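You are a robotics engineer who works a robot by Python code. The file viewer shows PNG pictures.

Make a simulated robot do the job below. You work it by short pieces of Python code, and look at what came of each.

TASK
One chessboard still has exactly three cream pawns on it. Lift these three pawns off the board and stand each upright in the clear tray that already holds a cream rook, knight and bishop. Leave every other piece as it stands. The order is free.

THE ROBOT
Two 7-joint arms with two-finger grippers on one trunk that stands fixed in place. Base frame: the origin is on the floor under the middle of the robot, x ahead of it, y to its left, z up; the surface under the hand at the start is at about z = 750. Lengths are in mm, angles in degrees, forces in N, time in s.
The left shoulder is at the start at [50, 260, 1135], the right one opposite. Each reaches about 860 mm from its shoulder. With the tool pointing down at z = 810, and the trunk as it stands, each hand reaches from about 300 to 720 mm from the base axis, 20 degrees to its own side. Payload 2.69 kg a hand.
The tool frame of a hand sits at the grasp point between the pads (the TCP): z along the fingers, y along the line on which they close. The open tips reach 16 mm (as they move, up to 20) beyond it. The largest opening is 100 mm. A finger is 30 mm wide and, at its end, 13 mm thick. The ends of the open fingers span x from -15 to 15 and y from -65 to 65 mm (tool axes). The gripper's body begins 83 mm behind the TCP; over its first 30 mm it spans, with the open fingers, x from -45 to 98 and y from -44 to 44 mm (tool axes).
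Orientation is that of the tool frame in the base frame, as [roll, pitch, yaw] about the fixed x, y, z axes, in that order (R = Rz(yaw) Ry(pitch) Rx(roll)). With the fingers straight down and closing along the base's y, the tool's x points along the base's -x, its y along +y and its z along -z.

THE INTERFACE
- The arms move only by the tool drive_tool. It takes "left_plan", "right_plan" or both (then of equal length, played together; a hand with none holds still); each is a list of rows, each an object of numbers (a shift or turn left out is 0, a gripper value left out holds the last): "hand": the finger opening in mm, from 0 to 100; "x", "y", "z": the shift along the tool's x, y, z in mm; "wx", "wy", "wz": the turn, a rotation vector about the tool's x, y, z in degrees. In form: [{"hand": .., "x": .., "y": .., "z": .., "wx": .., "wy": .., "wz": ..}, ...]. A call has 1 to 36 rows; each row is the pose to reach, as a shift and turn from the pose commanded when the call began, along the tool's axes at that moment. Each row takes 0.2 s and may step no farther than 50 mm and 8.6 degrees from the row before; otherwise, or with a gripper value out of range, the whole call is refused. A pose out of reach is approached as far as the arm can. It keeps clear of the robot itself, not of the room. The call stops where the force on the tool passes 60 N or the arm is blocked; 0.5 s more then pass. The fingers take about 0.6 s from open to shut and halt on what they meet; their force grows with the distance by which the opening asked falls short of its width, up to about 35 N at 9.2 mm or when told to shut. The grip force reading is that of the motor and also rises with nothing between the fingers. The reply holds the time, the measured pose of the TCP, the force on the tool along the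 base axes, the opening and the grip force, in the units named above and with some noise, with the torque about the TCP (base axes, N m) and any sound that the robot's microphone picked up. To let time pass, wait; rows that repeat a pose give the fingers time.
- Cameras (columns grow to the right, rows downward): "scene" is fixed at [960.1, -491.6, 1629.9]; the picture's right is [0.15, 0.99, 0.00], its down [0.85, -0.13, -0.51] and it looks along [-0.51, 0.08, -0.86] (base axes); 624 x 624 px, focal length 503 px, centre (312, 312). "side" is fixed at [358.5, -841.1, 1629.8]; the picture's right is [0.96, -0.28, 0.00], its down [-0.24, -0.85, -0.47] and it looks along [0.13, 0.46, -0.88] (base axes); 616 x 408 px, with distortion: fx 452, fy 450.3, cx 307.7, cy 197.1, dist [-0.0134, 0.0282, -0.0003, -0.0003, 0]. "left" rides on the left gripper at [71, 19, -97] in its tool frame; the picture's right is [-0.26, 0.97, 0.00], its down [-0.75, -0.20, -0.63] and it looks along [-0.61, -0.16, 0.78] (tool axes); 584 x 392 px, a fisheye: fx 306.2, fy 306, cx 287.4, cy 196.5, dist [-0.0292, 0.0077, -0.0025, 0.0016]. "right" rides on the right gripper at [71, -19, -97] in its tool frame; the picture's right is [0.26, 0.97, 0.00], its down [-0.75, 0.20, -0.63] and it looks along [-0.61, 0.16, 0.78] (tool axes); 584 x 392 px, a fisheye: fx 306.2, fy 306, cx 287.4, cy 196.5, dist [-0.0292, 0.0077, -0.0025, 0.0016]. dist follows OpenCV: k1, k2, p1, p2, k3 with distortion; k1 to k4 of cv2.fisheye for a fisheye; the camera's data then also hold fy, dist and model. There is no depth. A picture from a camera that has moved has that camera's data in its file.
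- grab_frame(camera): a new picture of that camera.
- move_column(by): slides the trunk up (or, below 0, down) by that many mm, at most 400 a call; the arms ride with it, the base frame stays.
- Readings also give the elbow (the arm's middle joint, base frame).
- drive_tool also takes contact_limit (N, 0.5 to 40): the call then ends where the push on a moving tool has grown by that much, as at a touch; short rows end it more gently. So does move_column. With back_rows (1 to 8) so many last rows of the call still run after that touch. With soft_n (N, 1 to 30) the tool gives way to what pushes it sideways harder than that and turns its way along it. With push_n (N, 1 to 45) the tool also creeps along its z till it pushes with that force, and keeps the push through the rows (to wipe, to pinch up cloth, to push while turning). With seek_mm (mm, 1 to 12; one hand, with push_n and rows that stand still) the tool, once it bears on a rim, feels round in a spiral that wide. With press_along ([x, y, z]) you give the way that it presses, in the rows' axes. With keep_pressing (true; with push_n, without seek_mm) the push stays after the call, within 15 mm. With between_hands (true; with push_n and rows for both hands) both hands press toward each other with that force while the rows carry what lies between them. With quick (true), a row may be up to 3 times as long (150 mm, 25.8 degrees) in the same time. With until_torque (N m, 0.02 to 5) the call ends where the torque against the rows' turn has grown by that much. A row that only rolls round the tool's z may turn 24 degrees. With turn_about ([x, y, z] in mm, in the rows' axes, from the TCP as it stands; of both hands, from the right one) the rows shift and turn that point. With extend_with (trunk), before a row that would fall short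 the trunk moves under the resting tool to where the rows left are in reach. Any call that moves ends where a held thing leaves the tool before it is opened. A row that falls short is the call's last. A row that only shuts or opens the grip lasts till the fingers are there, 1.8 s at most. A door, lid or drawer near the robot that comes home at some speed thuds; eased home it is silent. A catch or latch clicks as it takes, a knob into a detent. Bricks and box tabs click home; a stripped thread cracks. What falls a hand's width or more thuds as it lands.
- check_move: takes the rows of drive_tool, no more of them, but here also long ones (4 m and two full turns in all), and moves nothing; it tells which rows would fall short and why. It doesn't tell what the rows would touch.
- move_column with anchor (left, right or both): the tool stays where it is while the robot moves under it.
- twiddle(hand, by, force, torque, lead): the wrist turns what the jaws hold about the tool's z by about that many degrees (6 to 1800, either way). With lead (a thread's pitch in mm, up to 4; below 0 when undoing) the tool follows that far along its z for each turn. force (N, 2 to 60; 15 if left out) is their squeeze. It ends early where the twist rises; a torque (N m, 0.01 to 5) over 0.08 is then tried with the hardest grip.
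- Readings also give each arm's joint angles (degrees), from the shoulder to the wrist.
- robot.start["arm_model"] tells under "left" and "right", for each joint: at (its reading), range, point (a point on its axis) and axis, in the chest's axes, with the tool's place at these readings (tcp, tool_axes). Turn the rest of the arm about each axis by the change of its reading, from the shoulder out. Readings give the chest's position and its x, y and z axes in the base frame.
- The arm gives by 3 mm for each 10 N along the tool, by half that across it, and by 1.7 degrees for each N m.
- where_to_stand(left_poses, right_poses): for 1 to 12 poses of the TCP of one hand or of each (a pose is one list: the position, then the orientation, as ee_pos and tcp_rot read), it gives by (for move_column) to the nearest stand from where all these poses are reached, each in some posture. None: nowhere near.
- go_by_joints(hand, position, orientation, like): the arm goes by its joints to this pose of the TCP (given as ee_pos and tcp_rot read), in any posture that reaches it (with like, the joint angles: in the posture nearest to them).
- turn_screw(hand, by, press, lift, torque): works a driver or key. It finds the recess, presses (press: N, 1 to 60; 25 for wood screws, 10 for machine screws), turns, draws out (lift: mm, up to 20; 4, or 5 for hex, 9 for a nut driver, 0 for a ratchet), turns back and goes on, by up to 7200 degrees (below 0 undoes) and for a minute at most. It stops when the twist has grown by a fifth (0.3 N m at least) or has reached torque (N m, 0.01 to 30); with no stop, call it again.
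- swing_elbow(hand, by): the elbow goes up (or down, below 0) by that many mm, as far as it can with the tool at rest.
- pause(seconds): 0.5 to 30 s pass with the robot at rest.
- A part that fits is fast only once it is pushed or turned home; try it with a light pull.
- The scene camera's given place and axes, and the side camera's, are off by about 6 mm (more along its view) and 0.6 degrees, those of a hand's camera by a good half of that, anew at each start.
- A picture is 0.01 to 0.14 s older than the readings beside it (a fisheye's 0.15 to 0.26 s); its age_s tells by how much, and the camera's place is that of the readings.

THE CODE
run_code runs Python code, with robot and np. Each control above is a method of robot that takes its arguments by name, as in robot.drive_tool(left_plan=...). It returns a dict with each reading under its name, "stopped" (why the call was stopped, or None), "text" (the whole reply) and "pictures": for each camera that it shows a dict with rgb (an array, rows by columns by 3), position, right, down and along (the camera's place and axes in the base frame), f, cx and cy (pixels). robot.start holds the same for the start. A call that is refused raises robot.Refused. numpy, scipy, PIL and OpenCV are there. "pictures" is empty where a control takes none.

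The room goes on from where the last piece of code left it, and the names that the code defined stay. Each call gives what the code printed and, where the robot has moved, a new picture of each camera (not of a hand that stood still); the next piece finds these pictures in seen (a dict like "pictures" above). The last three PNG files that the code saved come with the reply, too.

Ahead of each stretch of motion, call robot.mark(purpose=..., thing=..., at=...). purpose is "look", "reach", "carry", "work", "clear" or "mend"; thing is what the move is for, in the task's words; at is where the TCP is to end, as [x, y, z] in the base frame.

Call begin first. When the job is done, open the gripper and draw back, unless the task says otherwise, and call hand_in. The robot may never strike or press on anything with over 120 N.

Request:
begin()

```text
The code runs in /workdir/runs/start0.
t: 0.0
left_ee_pos: [445.1, -30.5, 1088.2]
left_tcp_rot: [-180.0, 0.1, 180.0]
left_force: [-0.2, -0.2, 0.0]
left_torque: [-0.02, 0.0, -0.01]
left_gripper_width: 100.1
left_grasp_force: 0.1
left_joint angles: [101.0, 5.0, -76.1, 82.7, 99.4, -105.9, 80.4]
left_elbow: [372.7, 272.5, 1201.8]
right_ee_pos: [313.1, -431.6, 1026.5]
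right_tcp_rot: [-180.0, 0.1, 180.0]
right_force: [1.0, -0.3, 0.2]
right_torque: [0.0, 0.02, -0.02]
right_gripper_width: 99.9
right_grasp_force: 0.1
right_joint angles: [17.4, 119.9, -14.7, 126.6, 116.2, -77.3, 25.2]
right_elbow: [22.1, -548.5, 1296.7]
trunk travel left (down, up): [-193.0, 130.0]
chest position: [-0.5, -0.4, 1135.2]
chest axes: [[1.0, 0.0, 0.0], [0.0, 1.0, 0.0], [0.0, 0.0, 1.0]]
at 0 s; pictures: scene, right, left, side
```

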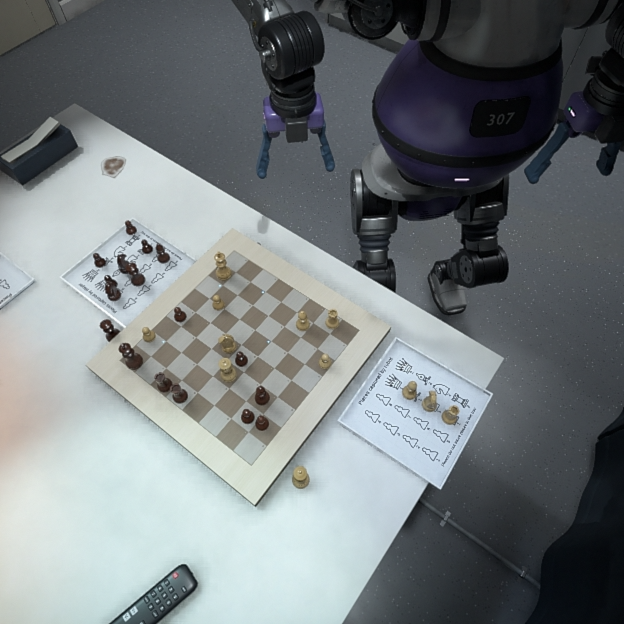

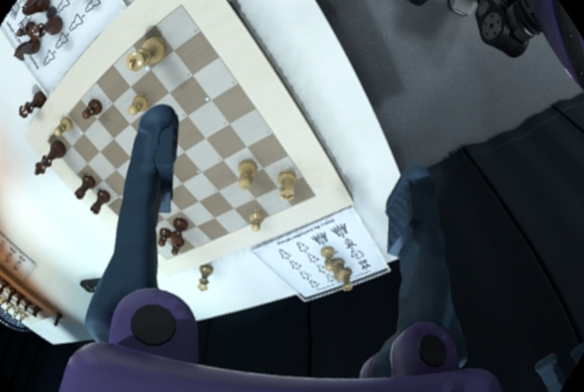

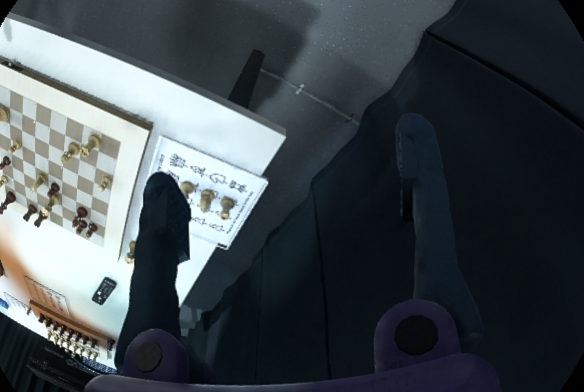

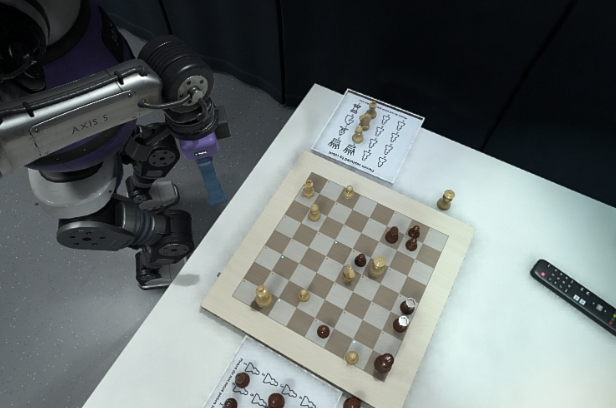

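```python
from PIL import Image
import cv2
P=robot.start['pictures']
for k,v in P.items():
    print(k,{a:b for a,b in v.items() if a!='rgb'})
def crop(p,box,s,name):
    im=Image.fromarray(np.asarray(p['rgb'] if isinstance(p,dict) else p).astype(np.uint8)).crop(box)
    im=im.resize((im.width*s,im.height*s),Image.BICUBIC); im.save(name)
crop(P['scene'],(80,220,400,520),4,'a.png')
crop(P['side'],(200,140,480,408),4,'b.png')
crop(P['right'],(0,0,400,320),3,'c.png')
print(robot.start.keys())
print(robot.start['arm_model'])
```

```text
scene {'position': array([ 960.1, -491.6, 1629.9]), 'right': array([0.1479, 0.989 , 0.    ]), 'down': array([ 0.8502, -0.1272, -0.5108]), 'along': array([-0.5052,  0.0756, -0.8597]), 'f': 502.6, 'cx': 312.0, 'cy': 312.0, 'age_s': 0.064}
right {'position': array([ 240.8, -451.2, 1124.9]), 'right': array([-2.583e-01,  9.661e-01,  6.000e-04]), 'down': array([0.751 , 0.2004, 0.6292]), 'along': array([ 0.6077,  0.1629, -0.7772]), 'f': 306.2, 'cx': 287.4, 'cy': 196.5, 'fy': 306.0, 'dist': array([-0.0292,  0.0077, -0.0025,  0.0016]), 'model': 'fisheye', 'age_s': 0.196}
left {'position': array([ 372.2,  -12.7, 1186.2]), 'right': array([ 0.2572,  0.9663, -0.0019]), 'down': array([ 0.7502, -0.1985,  0.6308]), 'along': array([ 0.6092, -0.1637, -0.7759]), 'f': 306.2, 'cx': 287.4, 'cy': 196.5, 'fy': 306.0, 'dist': array([-0.0292,  0.0077, -0.0025,  0.0016]), 'model': 'fisheye', 'age_s': 0.21}
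side {'position': array([ 358.5, -841.1, 1629.8]), 'right': array([ 0.9609, -0.277 ,  0.    ]), 'down': array([-0.244 , -0.8463, -0.4736]), 'along': array([ 0.1312,  0.4551, -0.8807]), 'f': 452.0, 'cx': 307.7, 'cy': 197.1, 'fy': 450.3, 'dist': array([-0.0134,  0.0282, -0.0003, -0.0003,  0.    ]), 'model': 'radial', 'age_s': 0.091}
dict_keys(['stopped', 'text', 't', 'left_ee_pos', 'left_tcp_rot', 'left_force', 'left_torque', 'left_gripper_width', 'left_grasp_force', 'left_joint angles', 'left_elbow', 'right_ee_pos', 'right_tcp_rot', 'right_force', 'right_torque', 'right_gripper_width', 'right_grasp_force', 'right_joint angles', 'right_elbow', 'trunk travel left (down, up)', 'chest position', 'chest axes', 'pictures', 'arm_model'])
{'left': {'at': [101.05, 5.05, -76.12, 82.74, 99.43, -105.89, 80.4], 'range': [[-66.0, 170.0], [-23.0, 147.0], [-147.0, 147.0], [2.0, 144.0], [-164.0, 164.0], [-115.0, 115.0], [-172.0, 172.0]], 'point': [[50.0, 191.4, 0.0], [50.0, 260.0, 0.0], [146.8, 268.7, 18.9], [373.4, 269.7, 68.0], [409.2, 176.8, 99.2], [444.2, -29.6, 158.8], [444.2, -29.6, 103.8]], 'axis': [[0.0, -1.0, 0.0], [-0.1916, 0.0, 0.9815], [-0.9777, -0.088, -0.1909], [0.2067, -0.2389, -0.9488], [-0.1611, 0.9482, -0.2739], [-0.9859, -0.1675, 0.0], [0.0, 0.0001, 1.0]], 'slides': [False, False, False, False, False, False, False], 'tcp': [444.2, -29.6, -46.2], 'tool_axes': [[-1.0, -0.0007, 0.0], [-0.0007, 1.0, -0.0001], [0.0, -0.0001, -1.0]]}, 'right': {'at': [17.39, 119.93, -14.68, 126.57, 116.17, -77.27, 25.16], 'range': [[-66.0, 170.0], [-23.0, 147.0], [-147.0, 147.0], [2.0, 144.0], [-164.0, 164.0], [-115.0, 115.0], [-172.0, 172.0]], 'point': [[50.0, -191.4, 0.0], [50.0, -260.0, 0.0], [35.2, -345.8, 47.1], [20.6, -548.5, 158.7], [120.4, -521.5, 144.8], [312.5, -431.2, 97.0], [312.5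, -431.2, 42.0]], 'axis': [[0.0, -1.0, 0.0], [-0.9543, 0.0, -0.2988], [-0.1491, -0.8666, 0.4762], [-0.0087, 0.4827, 0.8758], [0.883, 0.4147, -0.2198], [0.425, -0.9052, -0.0005], [0.0003, 0.0007, -1.0]], 'slides': [False, False, False, False, False, False, False], 'tcp': [312.6, -431.1, -108.0], 'tool_axes': [[-1.0, 0.0002, -0.0003], [0.0002, 1.0, 0.0007], [0.0003, 0.0007, -1.0]]}}
at 0 s; pictures: a.png, b.png, c.png
```

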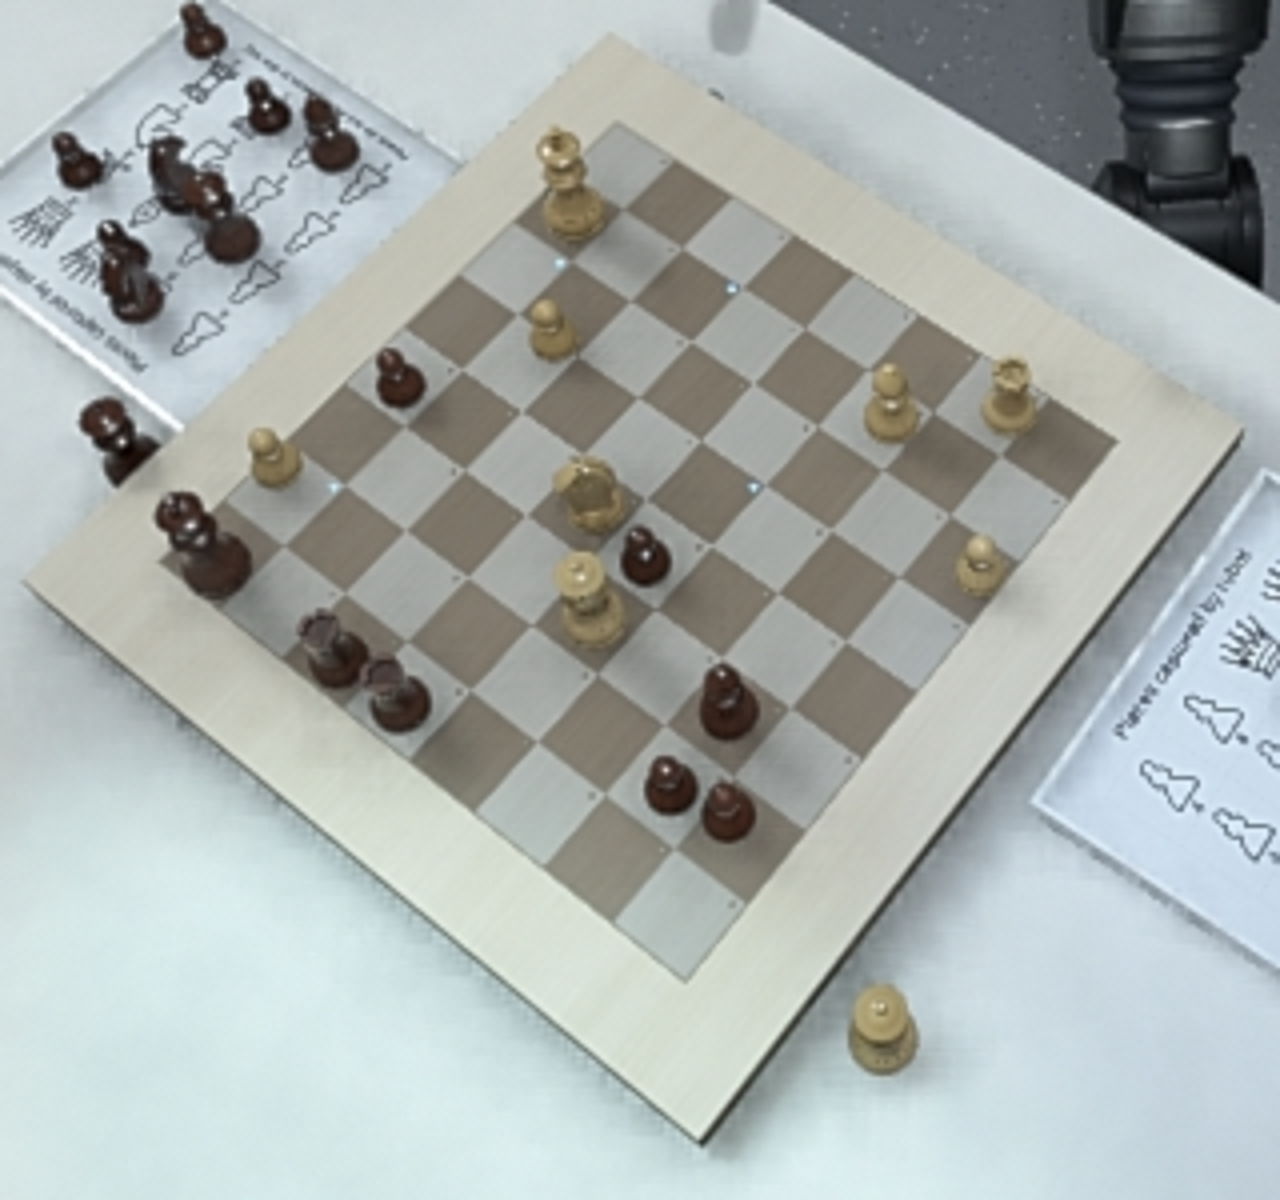

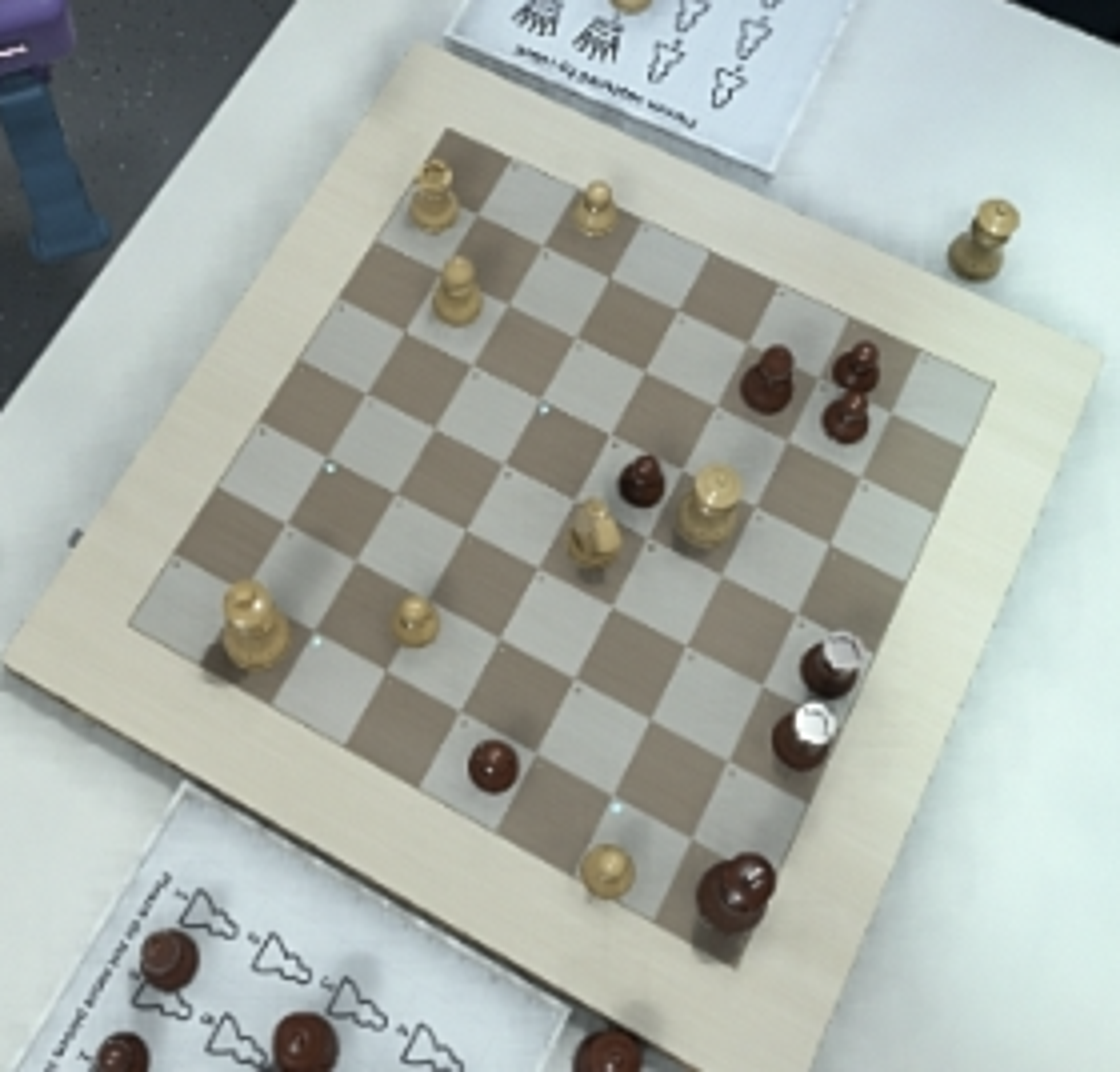

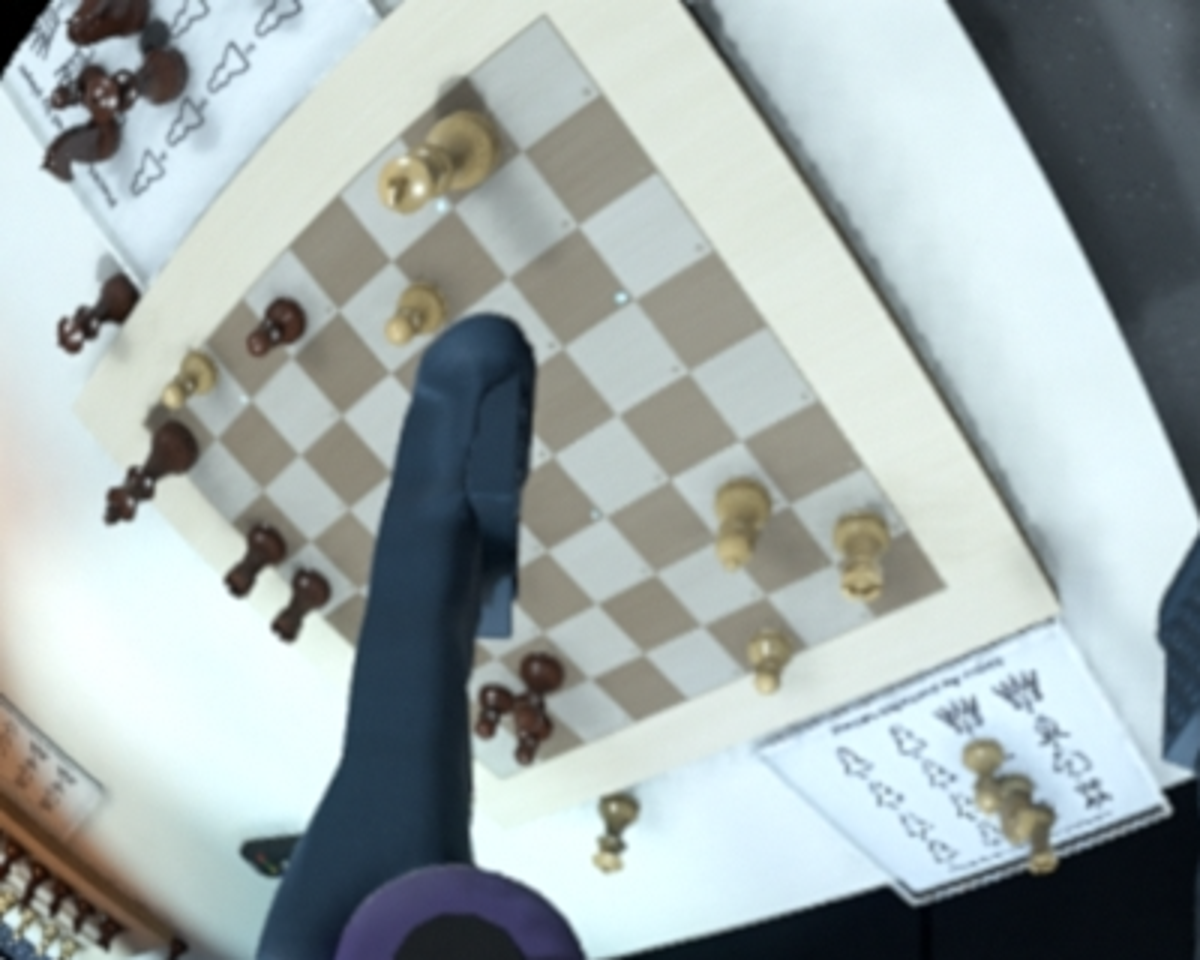

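```python
def avg(cam,n=8):
    fr=[robot.grab_frame(camera=cam)['pictures'][cam] for i in range(n)]
    p=dict(fr[-1]); p['rgb']=np.mean([f['rgb'].astype(float) for f in fr],0)
    for k in ['position','right','down','along']: p[k]=np.mean([f[k] for f in fr],0)
    return p
A={c:avg(c) for c in ['scene','side','right','left']}
crop(A['scene'],(280,290,510,500),5,'a.png')
crop(A['side'],(280,70,470,230),6,'b.png')
crop(A['left'],(0,90,290,380),4,'c.png')
print(robot.grab_frame(camera='scene')['text'])
```

```text
taken
at 0 s; pictures: a.png, b.png, c.png
```

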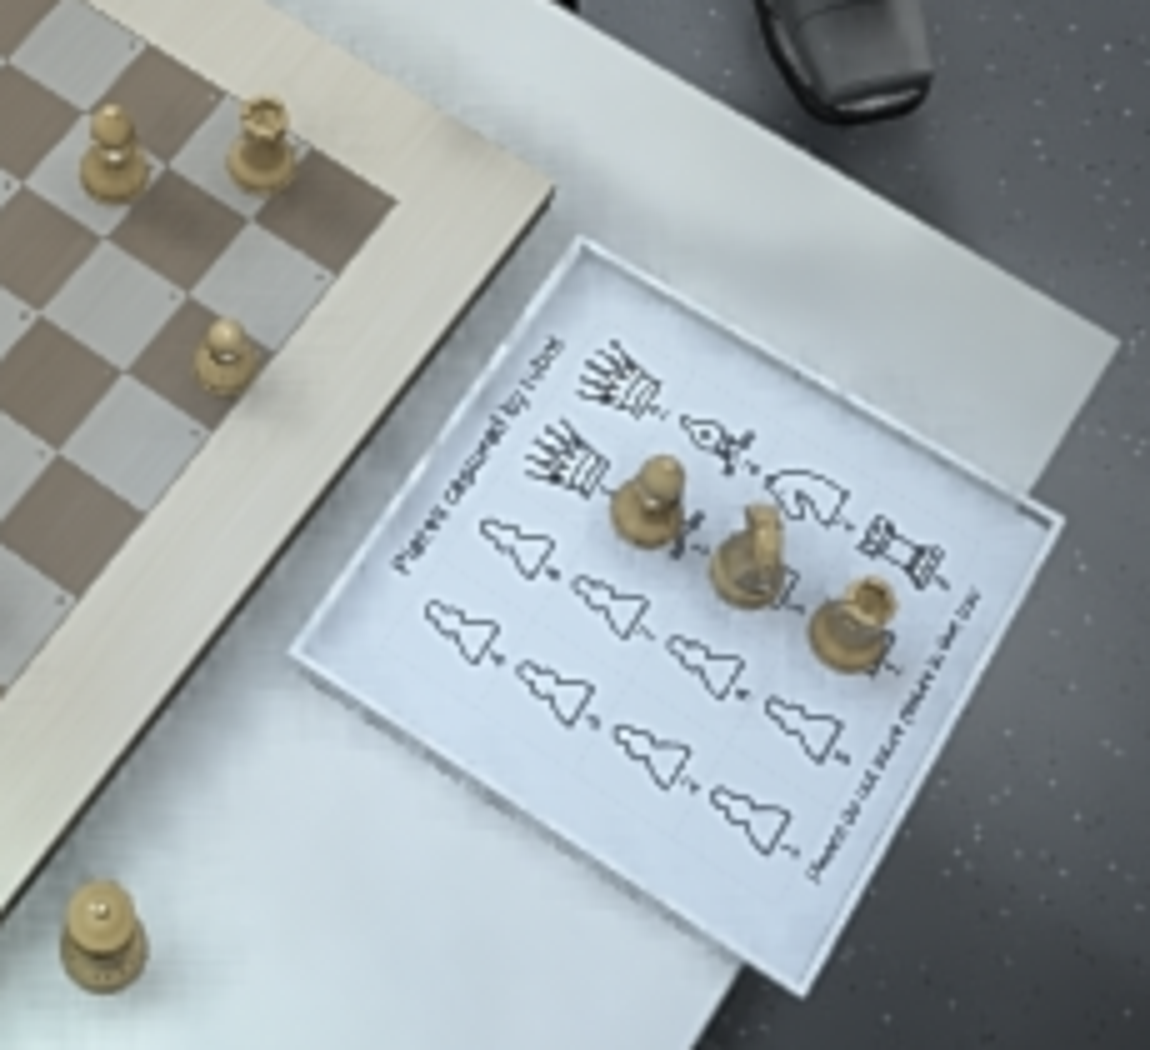

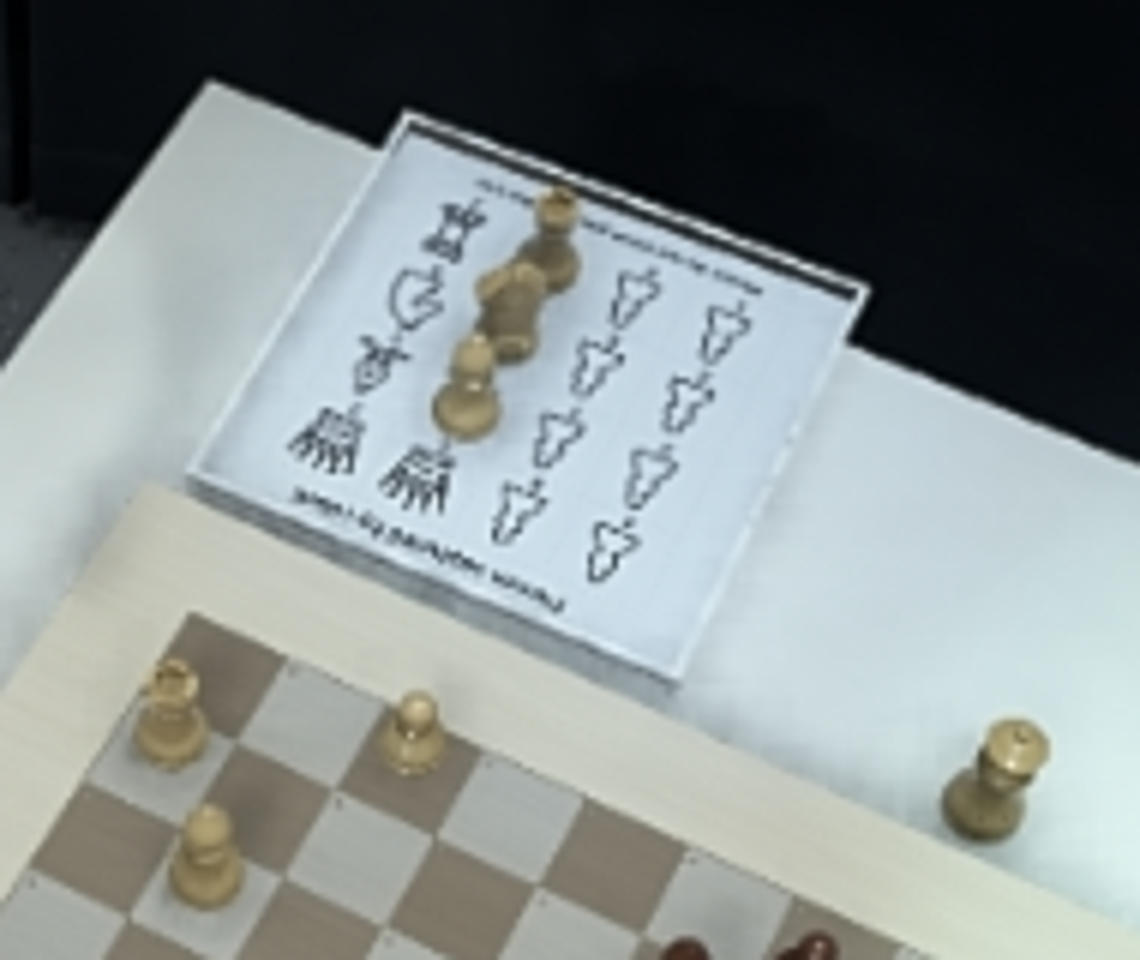

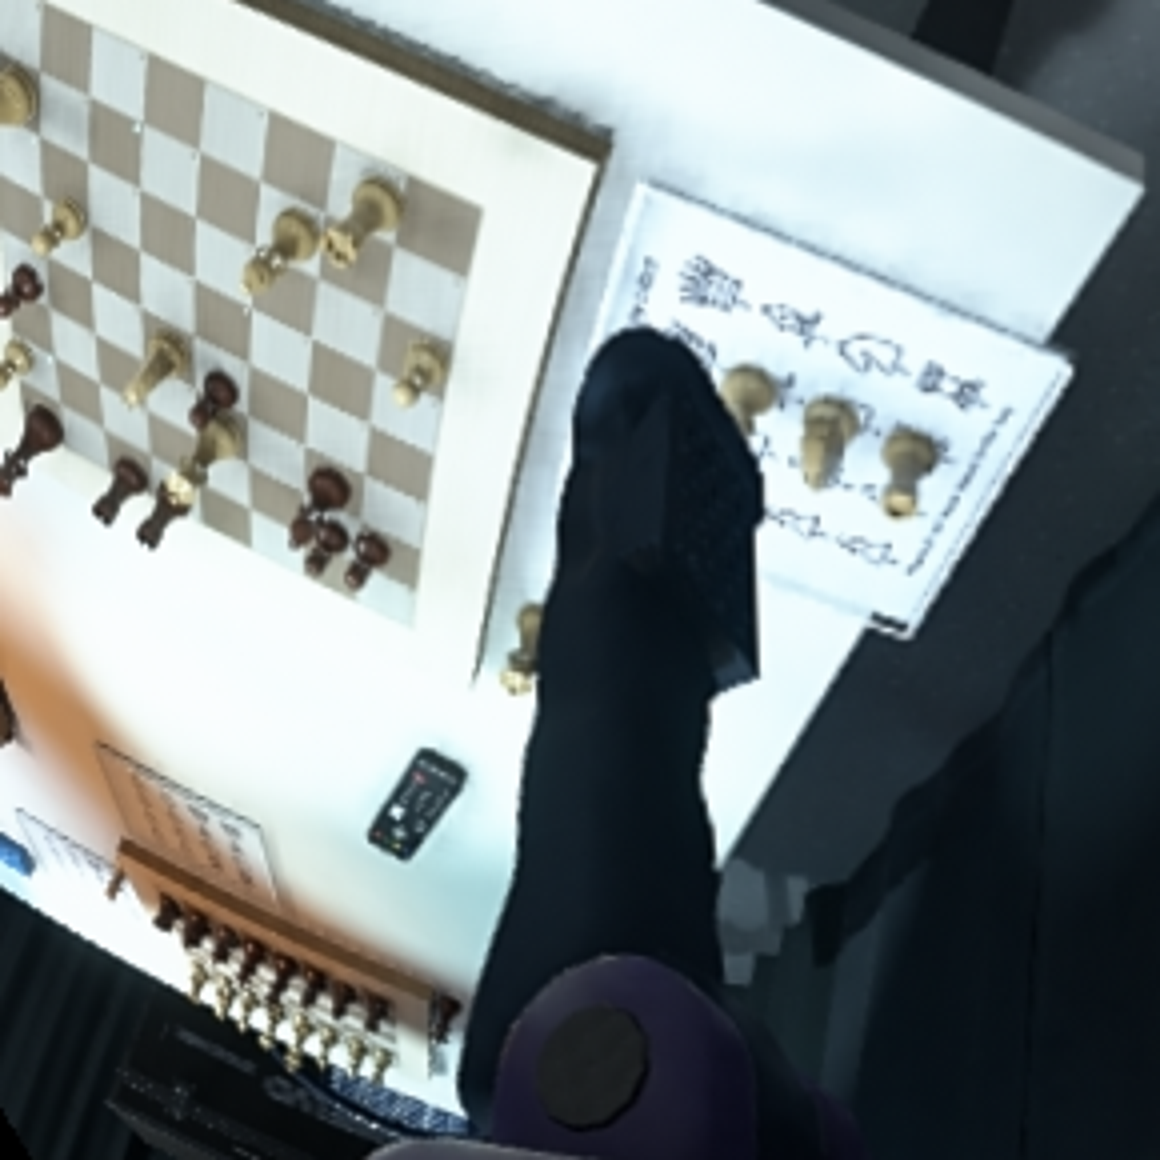

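```python
from scipy.spatial.transform import Rotation as Ro
from scipy.optimize import least_squares
def camR(p): 
    M=np.array([p['right'],p['down'],p['along']]).T
    u,s,vt=np.linalg.svd(M); return u@vt
def proj(p,X):
    X=np.atleast_2d(X).astype(float); c=(X-p['position'])@camR(p)
    fx=p['f'];fy=p.get('fy',fx); m=p.get('model')
    if m=='fisheye':
        r=np.hypot(c[:,0],c[:,1]); th=np.arctan2(r,c[:,2]); k=p['dist']
        td=th*(1+k[0]*th**2+k[1]*th**4+k[2]*th**6+k[3]*th**8)
        x=c[:,0]/np.maximum(r,1e-9)*td;y=c[:,1]/np.maximum(r,1e-9)*td
    else:
        x=c[:,0]/c[:,2];y=c[:,1]/c[:,2]
        if m=='radial':
            k1,k2,p1,p2,k3=p['dist'];r2=x*x+y*y;g=1+k1*r2+k2*r2**2+k3*r2**3
            x,y=x*g+2*p1*x*y+p2*(r2+2*x*x),y*g+p1*(r2+2*y*y)+2*p2*x*y
    return np.c_[fx*x+p['cx'],fy*y+p['cy']]
def ray(p,uv):
    K=np.array([[p['f'],0,p['cx']],[0,p.get('fy',p['f']),p['cy']],[0,0,1.]])
    pt=np.array(uv,float).reshape(1,1,2); m=p.get('model')
    if m=='fisheye': n=cv2.fisheye.undistortPoints(pt,K,np.array(p['dist']))[0,0]
    else: n=cv2.undistortPoints(pt,K,np.array(p['dist']) if m else None)[0,0]
    d=camR(p)@np.r_[n,1]; return d/np.linalg.norm(d)
def onz(p,uv,z):
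    d=ray(p,uv); return p['position']+d*(z-p['position'][2])/d[2]
def tri(obs):
    M=np.zeros((3,3));b=np.zeros(3)
    for p,uv in obs:
        d=ray(p,uv);Q=np.eye(3)-np.outer(d,d);M+=Q;b+=Q@p['position']
    X=np.linalg.solve(M,b); return X,[np.round(proj(p,X)[0]-uv,1) for p,uv in obs]
def px(u,v,x0,y0,s): return np.array([u/s+x0-.5,v/s+y0-.5])
# grid (file i 0..8 a->h, rank j 0..8)
man={'scene':{(0,0):px(1118,441,80,220,4),(8,0):px(616,121,80,220,4),(0,8):px(686,981,80,220,4),(8,8):px(158,562,80,220,4)},
'side':{(0,0):px(447,128,200,140,4),(8,0):px(130,624,200,140,4),(0,8):px(996,383,200,140,4),(8,8):px(738,968,200,140,4)},
'right':{(0,0):px(946,587,0,0,3),(8,0):px(546,14,0,0,3),(0,8):px(500,778,0,0,3),(7,6):px(251,400,0,0,3)},
'left':{(0,0):px(483,209,0,90,4),(0,8):px(414,626,0,90,4),(7,1):px(41,51,0,90,4),(6,3):px(90,224,0,90,4)}}
for g in [(0,0),(8,0),(0,8),(8,8)]:
    print(g,tri([(A[c],man[c][g]) for c in man if g in man[c]]))
```

```text
(0, 0) (array([ 508.24957328, -337.58303528,  773.44560891]), [array([-3. , -0.4]), array([-1.6, -0. ]), array([-0.2,  3. ]), array([ 2.7, -0.7])])
(8, 0) (array([ 280.9691812 , -563.03831178,  773.01354983]), [array([-1.6,  1.1]), array([-2.9, -0.6]), array([0.6, 2.8])])
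(0, 8) (array([ 735.03793721, -565.40003574,  771.7243855 ]), [array([-2.2, -0.4]), array([-2.4,  1.1]), array([-0.2,  1.9]), array([1.9, 0.4])])
(8, 8) (array([ 510.57188968, -790.52362447,  778.15286875]), [array([-1.3,  0.8]), array([-1.2, -1.1])])
at 0 s; pictures: none, as the robot has not moved
```

```python
def bpt(b,i,j,h=0):
    x,y,z,a,s=b
    ej=np.array([np.cos(a),np.sin(a),0]); ei=np.array([np.sin(a),-np.cos(a),0])
    return np.array([x,y,z+h])+s*(i*ei+j*ej)
b0=np.array([508.2,-337.6,773,np.radians(-45),40.1])
def adj(p,d):
    q=dict(p);R=camR(p); q['position']=p['position']+R@d[:3]
    R2=R@Ro.from_rotvec(np.radians(d[3:6])).as_matrix()
    q['right'],q['down'],q['along']=R2.T; return q
from scipy.ndimage import map_coordinates
def corners(p,b,win=3):
    g=cv2.cvtColor(np.asarray(p['rgb']).astype(np.float32),cv2.COLOR_RGB2GRAY); out={}
    H,W=g.shape
    for i in range(1,8):
        for j in range(1,8):
            uv=proj(p,bpt(b,i,j))[0]
            if not(10<uv[0]<W-10 and 10<uv[1]<H-10): continue
            c=cv2.cornerSubPix(g,uv.astype(np.float32).reshape(1,1,2),(win,win),(-1,-1),(3,50,0.001))[0,0]
            if np.linalg.norm(c-uv)>win or np.linalg.norm(c-uv)<1e-3: continue
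            S=[(a,e) for a in(-.25,-.12,.12,.25) for e in(-.25,-.12,.12,.25)]
            q=proj(p,[bpt(b,i+a,j+e) for a,e in S])+c-uv
            v=map_coordinates(g,[q[:,1],q[:,0]],order=1); t=np.array([np.sign(a*e) for a,e in S])*(-1)**(i+j+1)
            if np.corrcoef(v,t)[0,1]>0.93: out[(i,j)]=c.astype(float)
    return out
C={}
for c in man:
    r=least_squares(lambda d:np.r_[np.concatenate([proj(adj(A[c],d),bpt(b0,*g))[0]-uv for g,uv in man[c].items()])/0.5,d[:3]/6,d[3:]/.6],np.zeros(6))
    C[c]=corners(adj(A[c],r.x),b0); print(c,len(C[c]),r.x.round(2))
OBS=[(c,A[c],C[c]) for c in C]
names=['scene','side','right','left']
def bundle():
    def res(x):
        b=x[:5];o=[]
        for k,c in enumerate(names):
            d=x[5+6*k:11+6*k]; sc=1 if k<2 else .55
            o+= [d[:3]/(np.array([3.5,3.5,6])*sc),d[3:]/(.4*sc)]
        for n,(c,p,cs) in enumerate(OBS):
            k=names.index(c); d=x[5+6*k:11+6*k]; e=x[29+6*n:35+6*n]
            o.append(e/np.array([.4,.4,.4,.05,.05,.05]))
            o.append((proj(adj(p,d+e),[bpt(b,*g) for g in cs])-np.array(list(cs.values()))).ravel()/0.25)
        return np.concatenate(o)
    r=least_squares(res,np.r_[b0,np.zeros(24+6*len(OBS))],loss='soft_l1',f_scale=2)
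    cov=np.linalg.inv(r.jac.T@r.jac)
    b=r.x[:5];D={c:r.x[5+6*k:11+6*k] for k,c in enumerate(names)}
    print('board',b.round(3),np.degrees(b[3]),'sd',np.sqrt(np.diag(cov))[:5].round(2))
    Q=[]
    for n,(c,p,cs) in enumerate(OBS):
        q=adj(p,D[c]+r.x[29+6*n:35+6*n]);Q.append(q)
        print(c,D[c].round(2),r.x[29+6*n:35+6*n].round(2),np.std(proj(q,[bpt(b,*g) for g in cs])-np.array(list(cs.values()))).round(2))
    return b,D,Q
b,D,Q=bundle()
B=dict(zip([o[0] for o in OBS],Q))
crop(A['scene'],(110,240,250,380),8,'a.png')
crop(A['right'],(10,20,180,180),7,'b.png')
crop(A['left'],(50,120,130,210),12,'c.png')
```

```text
scene 32 [-3.55 -0.58  7.66 -0.07 -0.09 -0.3 ]
side 36 [-1.45  0.07  0.38 -0.01 -0.16  0.16]
right 25 [-1.28  1.51 -0.1  -0.33  0.11  0.03]
left 24 [ 3.19 -5.1   5.36  0.01 -0.06 -0.8 ]
board [ 507.511 -340.464  773.153   -0.786   39.921] -45.040698709528336 sd [1.85 1.61 2.65 0.   0.19]
scene [-4.52 -0.97  9.53 -0.05 -0.16 -0.27] [-0.05 -0.01  0.03 -0.   -0.   -0.  ] 0.13
side [-1.22 -0.1   0.09 -0.11 -0.17  0.13] [-0.02 -0.    0.   -0.   -0.    0.  ] 0.31
right [-1.64  1.38  0.52 -0.15 -0.1   0.06] [-0.07  0.06  0.01 -0.01 -0.01  0.  ] 0.16
left [ 2.23 -0.78 -1.22  0.04  0.19 -0.03] [ 0.08 -0.03 -0.02  0.    0.01 -0.  ] 0.15
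at 0 s; pictures: a.png, b.png, c.png
```

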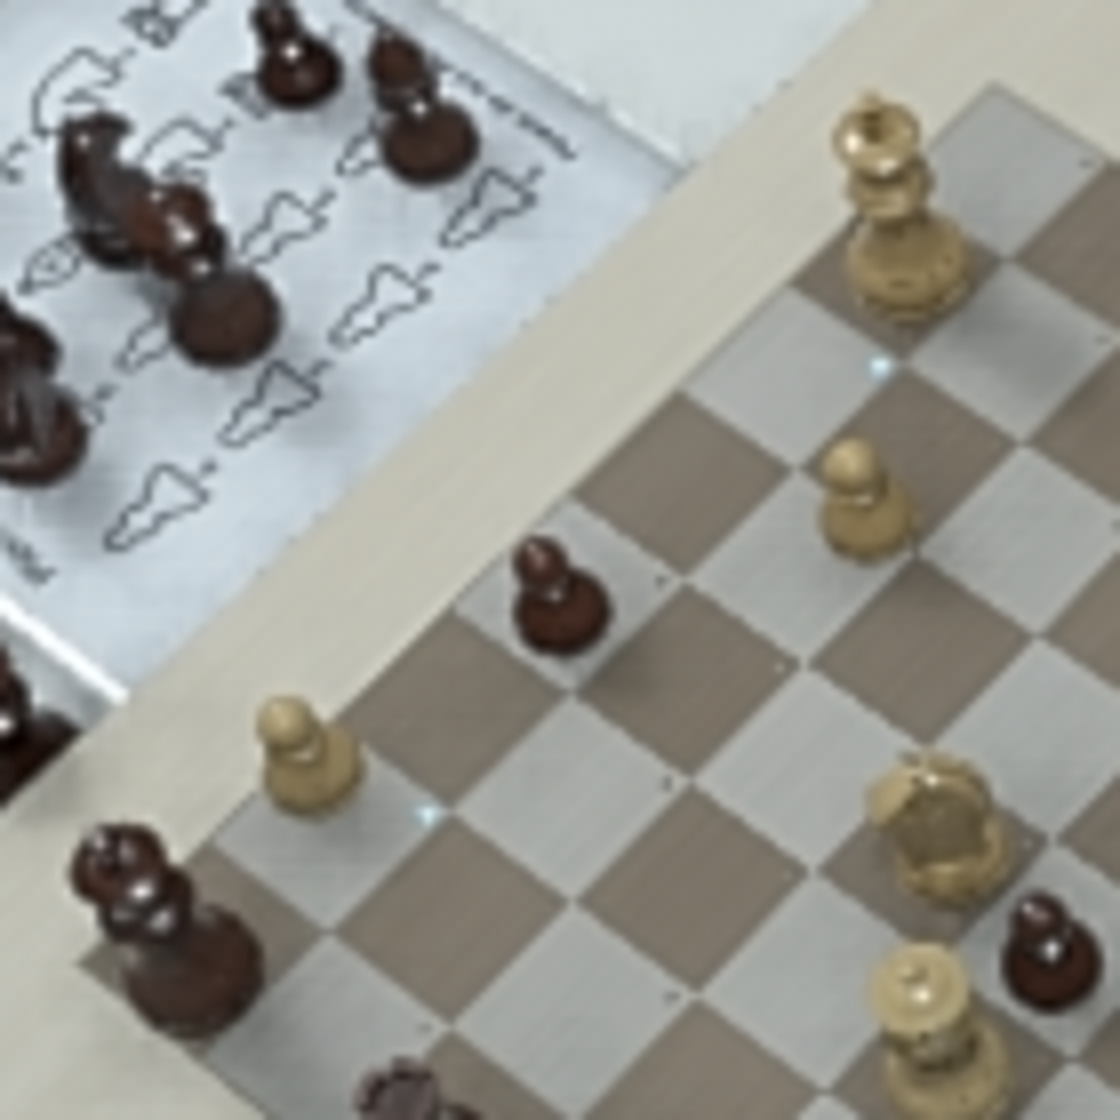

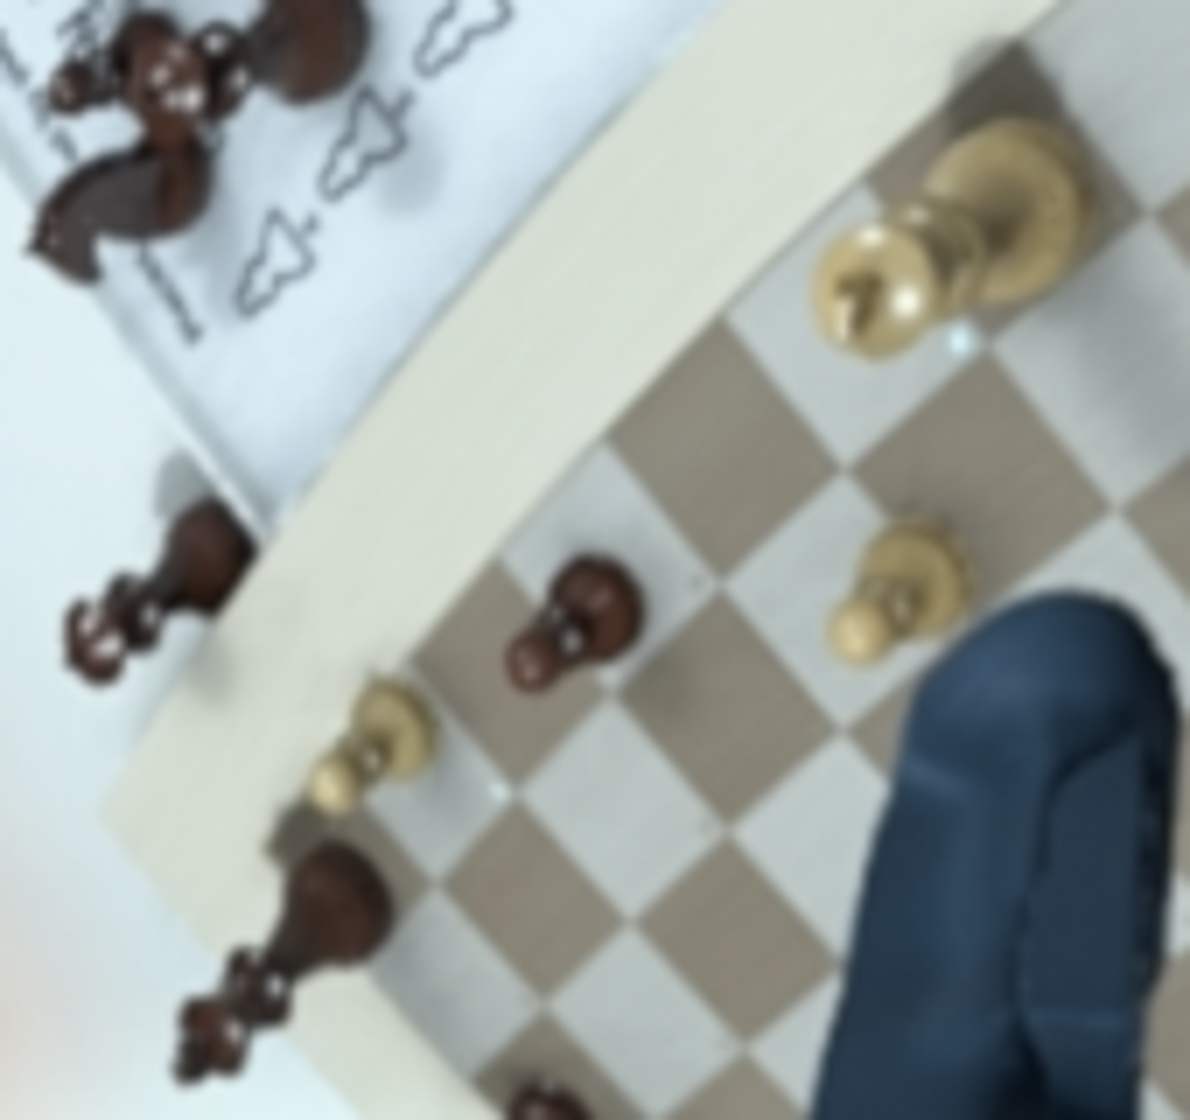

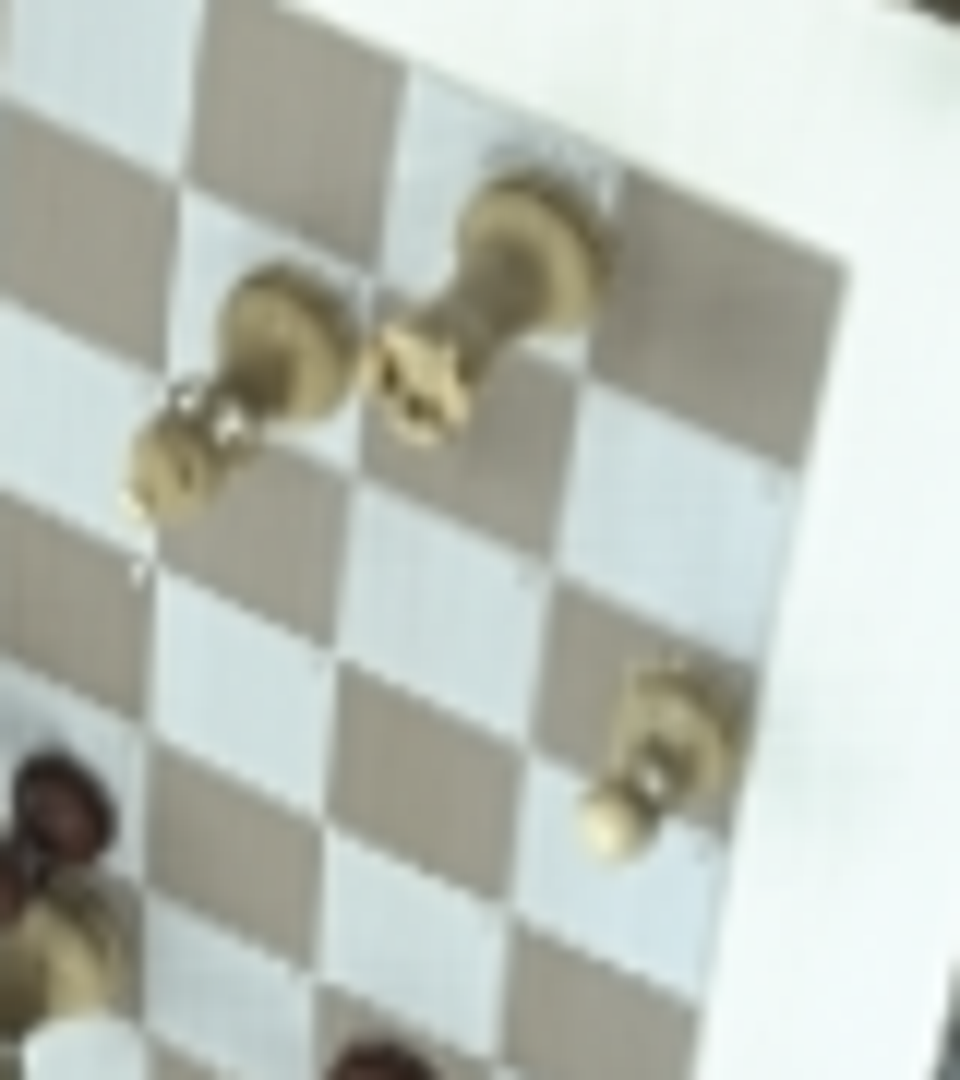

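```python
S=lambda u,v:(B['scene'],px(u,v,110,240,8))
S4=lambda u,v:(B['scene'],px(u,v,80,220,4))
S5=lambda u,v:(B['scene'],px(u,v,280,290,5))
Rr=lambda u,v:(B['right'],px(u,v,10,20,7))
R3=lambda u,v:(B['right'],px(u,v,0,0,3))
D4=lambda u,v:(B['side'],px(u,v,200,140,4))
D6=lambda u,v:(B['side'],px(u,v,280,70,6))
L4=lambda u,v:(B['left'],px(u,v,0,90,4))
L12=lambda u,v:(B['left'],px(u,v,50,120,12))
T={'g4head':[S(851,464),Rr(860,634),L4(43,243),D4(413,609)],
'h7head':[S(285,721),Rr(335,786),D4(610,868)],
'a3head':[S5(226,335),D6(420,708),L12(612,826),R3(767,680)],
'g4base':[S(866,517),Rr(915,578),L4(66,219),D4(415,622)],
'h7base':[S(313,770),Rr(393,730),D4(607,871)],
'a3base':[S5(225,367),D6(413,743),L12(677,732),R3(769,650)],
'wKtop':[S(871,108),Rr(847,305),D4(240,596)],
'bKtop':[S(103,848),Rr(195,1062),D4(760,872)],
'h5head':[S(538,560),Rr(530,664),D4(492,758)],
'Qtop':[S(917,983),D4(718,481)],
'Rtop':[S5(265,115),D6(173,679),R3(861,583),L12(418,388)],
'Btop':[S5(112,108),D6(210,808),R3(734,566),L12(140,500)],
'tray0':[S5(582,238),D6(188,472),L4(639,184)],
'tray1':[S5(1064,519),D6(406,111),L4(1074,368),R3(1170,812)],
'tray2':[S5(805,997),D6(870,289),L4(909,638),R3(916,904)],
'tray3':[S5(290,654),D6(679,678),R3(755,748)],
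'tablecorner':[S5(1119,342),D6(211,80),L4(1143,188)],
'i8':[S5(520,548),D6(520,508),R3(906,741)],
'i7':[S5(612,606),D6(558,436),R3(938,773)],
'i6':[S5(708,666),D6(596,365)],
'i5':[S5(806,730),D6(635,296)],
'i4':[S5(465,632),D6(610,547),R3(854,762)],
'i3':[S5(557,692),D6(650,474),R3(886,795)],
'i2':[S5(654,756),D6(688,402),R3(915,825)],
'i1':[S5(752,819),D6(727,330),R3(940,851)],
'tB':[S5(665,462),D6(478,338)],'tR':[S5(873,598),D6(558,202),L4(900,505)],
}
X={}
for k,o in T.items():
    X[k],e=tri(o);print(k,X[k].round(1),np.abs(e).max())
print('head d',56/8*np.linalg.norm(X['g4head']-B['scene']['position'])/502.6/1.02, 58/7*np.linalg.norm(X['g4head']-B['right']['position'])/306/1.03)
print('base d',94/8*np.linalg.norm(X['g4base']-B['scene']['position'])/502.6/1.02)
```

```text
g4head [ 413.2 -605.   800.9] 0.4
h7head [ 465.1 -739.4  800.6] 0.9
a3head [ 567.6 -416.5  800.7] 0.8
g4base [ 413.  -605.1  777.7] 0.3
h7base [ 465.4 -738.7  777.5] 0.2
a3base [ 568.1 -416.8  776.3] 0.3
wKtop [ 338.1 -589.9  842.7] 0.4
bKtop [ 516.5 -764.5  840.8] 0.9
h5head [ 429.3 -680.4  801.4] 0.7
Qtop [ 565.4 -593.3  826.5] 0.2
Rtop [ 485.7 -388.8  813.2] 1.0
Btop [ 481.4 -445.2  823.3] 0.7
tray0 [ 526.4 -270.1  759.7] 0.3
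tray1 [ 664.9 -122.1  760.9] 0.3
tray2 [ 814.  -261.   760.1] 0.3
tray3 [ 674.1 -408.3  755.2] 0.9
tablecorner [594.4 -72.4 748.5] 0.4
i8 [ 645.1 -318.8  752.6] 0.5
i7 [ 671.1 -290.1  751.4] 0.4
i6 [ 697.9 -262.6  753.7] 0.0
i5 [ 725.2 -234.3  753.4] 0.0
i4 [ 672.9 -344.8  751.8] 0.4
i3 [ 699.4 -317.   752.4] 0.4
i2 [ 726.5 -288.7  752.4] 0.3
i1 [ 753.3 -261.   752.9] 0.4
tB [ 639.6 -272.7  805.5] 0.1
tR [ 694.7 -210.6  793.6] 0.3
head d 13.508701611936951 10.437634088307199
base d 23.12183345931663
at 0 s; pictures: none, as the robot has not moved
```

```python
def Rtool(yaw,tilt=0):
    return Ro.from_euler('z',yaw,degrees=True)*Ro.from_euler('y',-tilt,degrees=True)*Ro.from_matrix(np.diag([-1.,1,-1]))
st=robot.start
p0=np.array(st['right_ee_pos']);R0=Ro.from_euler('xyz',st['right_tcp_rot'],degrees=True)
def row(p0,R0,p,R,hand=None):
    d=R0.inv().apply(np.array(p)-p0);w=(R0.inv()*R).as_rotvec(degrees=True)
    r=dict(zip(['x','y','z','wx','wy','wz'],map(float,np.r_[d,w])))
    if hand is not None:r['hand']=float(hand)
    return r
pts={'g4':[413,-605,803],'h7':[465,-739,803],'a3':[568,-417,803],'i7':[676,-289,782],'i4':[673,-345,782],'i8':[640,-325,782],'i3':[699,-317,782],'i2':[726,-289,782]}
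for tilt in (0,8):
    R=Rtool(-45,tilt)
    for k,p in pts.items():
        print(tilt,k,robot.check_move(right_plan=[row(p0,R0,np.array(p)+[0,0,100],R),row(p0,R0,p,R)])['text'])
    print(robot.where_to_stand(right_poses=[list(map(float,pts[k]))+R.as_euler('xyz',degrees=True).tolist() for k in ['g4','h7','a3','i7','i4','i8']])['text'])
crop(A['scene'],(240,80,350,190),9,'a.png')
crop(A['side'],(160,110,250,220),9,'b.png')
```

```text
0 g4 every row is in reach
0 h7 every row is in reach
0 a3 every row is in reach
0 i7 every row is in reach
0 i4 every row is in reach
0 i8 every row is in reach
0 i3 right hand would fall short: row 2 (row 2: the arm is stretched; short by 100.0 mm and 0.0 degrees; the last pose is in reach with the trunk moved by -150.0 mm; with extend_with the robot looks for a place from which the rows are in reach)
0 i2 right hand would fall short: row 1, 2 (row 1: the arm is stretched; short by 30.0 mm and 3.0 degrees; no clear posture reaches the last pose from here; it does with the tool turned by [0.0, -30.0, 0.0] degrees about the base axes; with extend_with the robot looks for a place from which the rows are in reach)
by: None
8 g4 every row is in reach
8 h7 every row is in reach
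8 a3 every row is in reach
8 i7 every row is in reach
8 i4 every row is in reach
8 i8 every row is in reach
8 i3 every row is in reach
8 i2 right hand would fall short: row 1, 2 (row 1: the arm is stretched; short by 7.0 mm and 1.0 degrees; no clear posture reaches the last pose from here; it does with the tool turned by [0.0, -30.0, 3.0] degrees about the base axes; with extend_with the robot looks for a place from which the rows are in reach)
by: -100.0
at 0 s; pictures: scene, side, a.png, b.png
```

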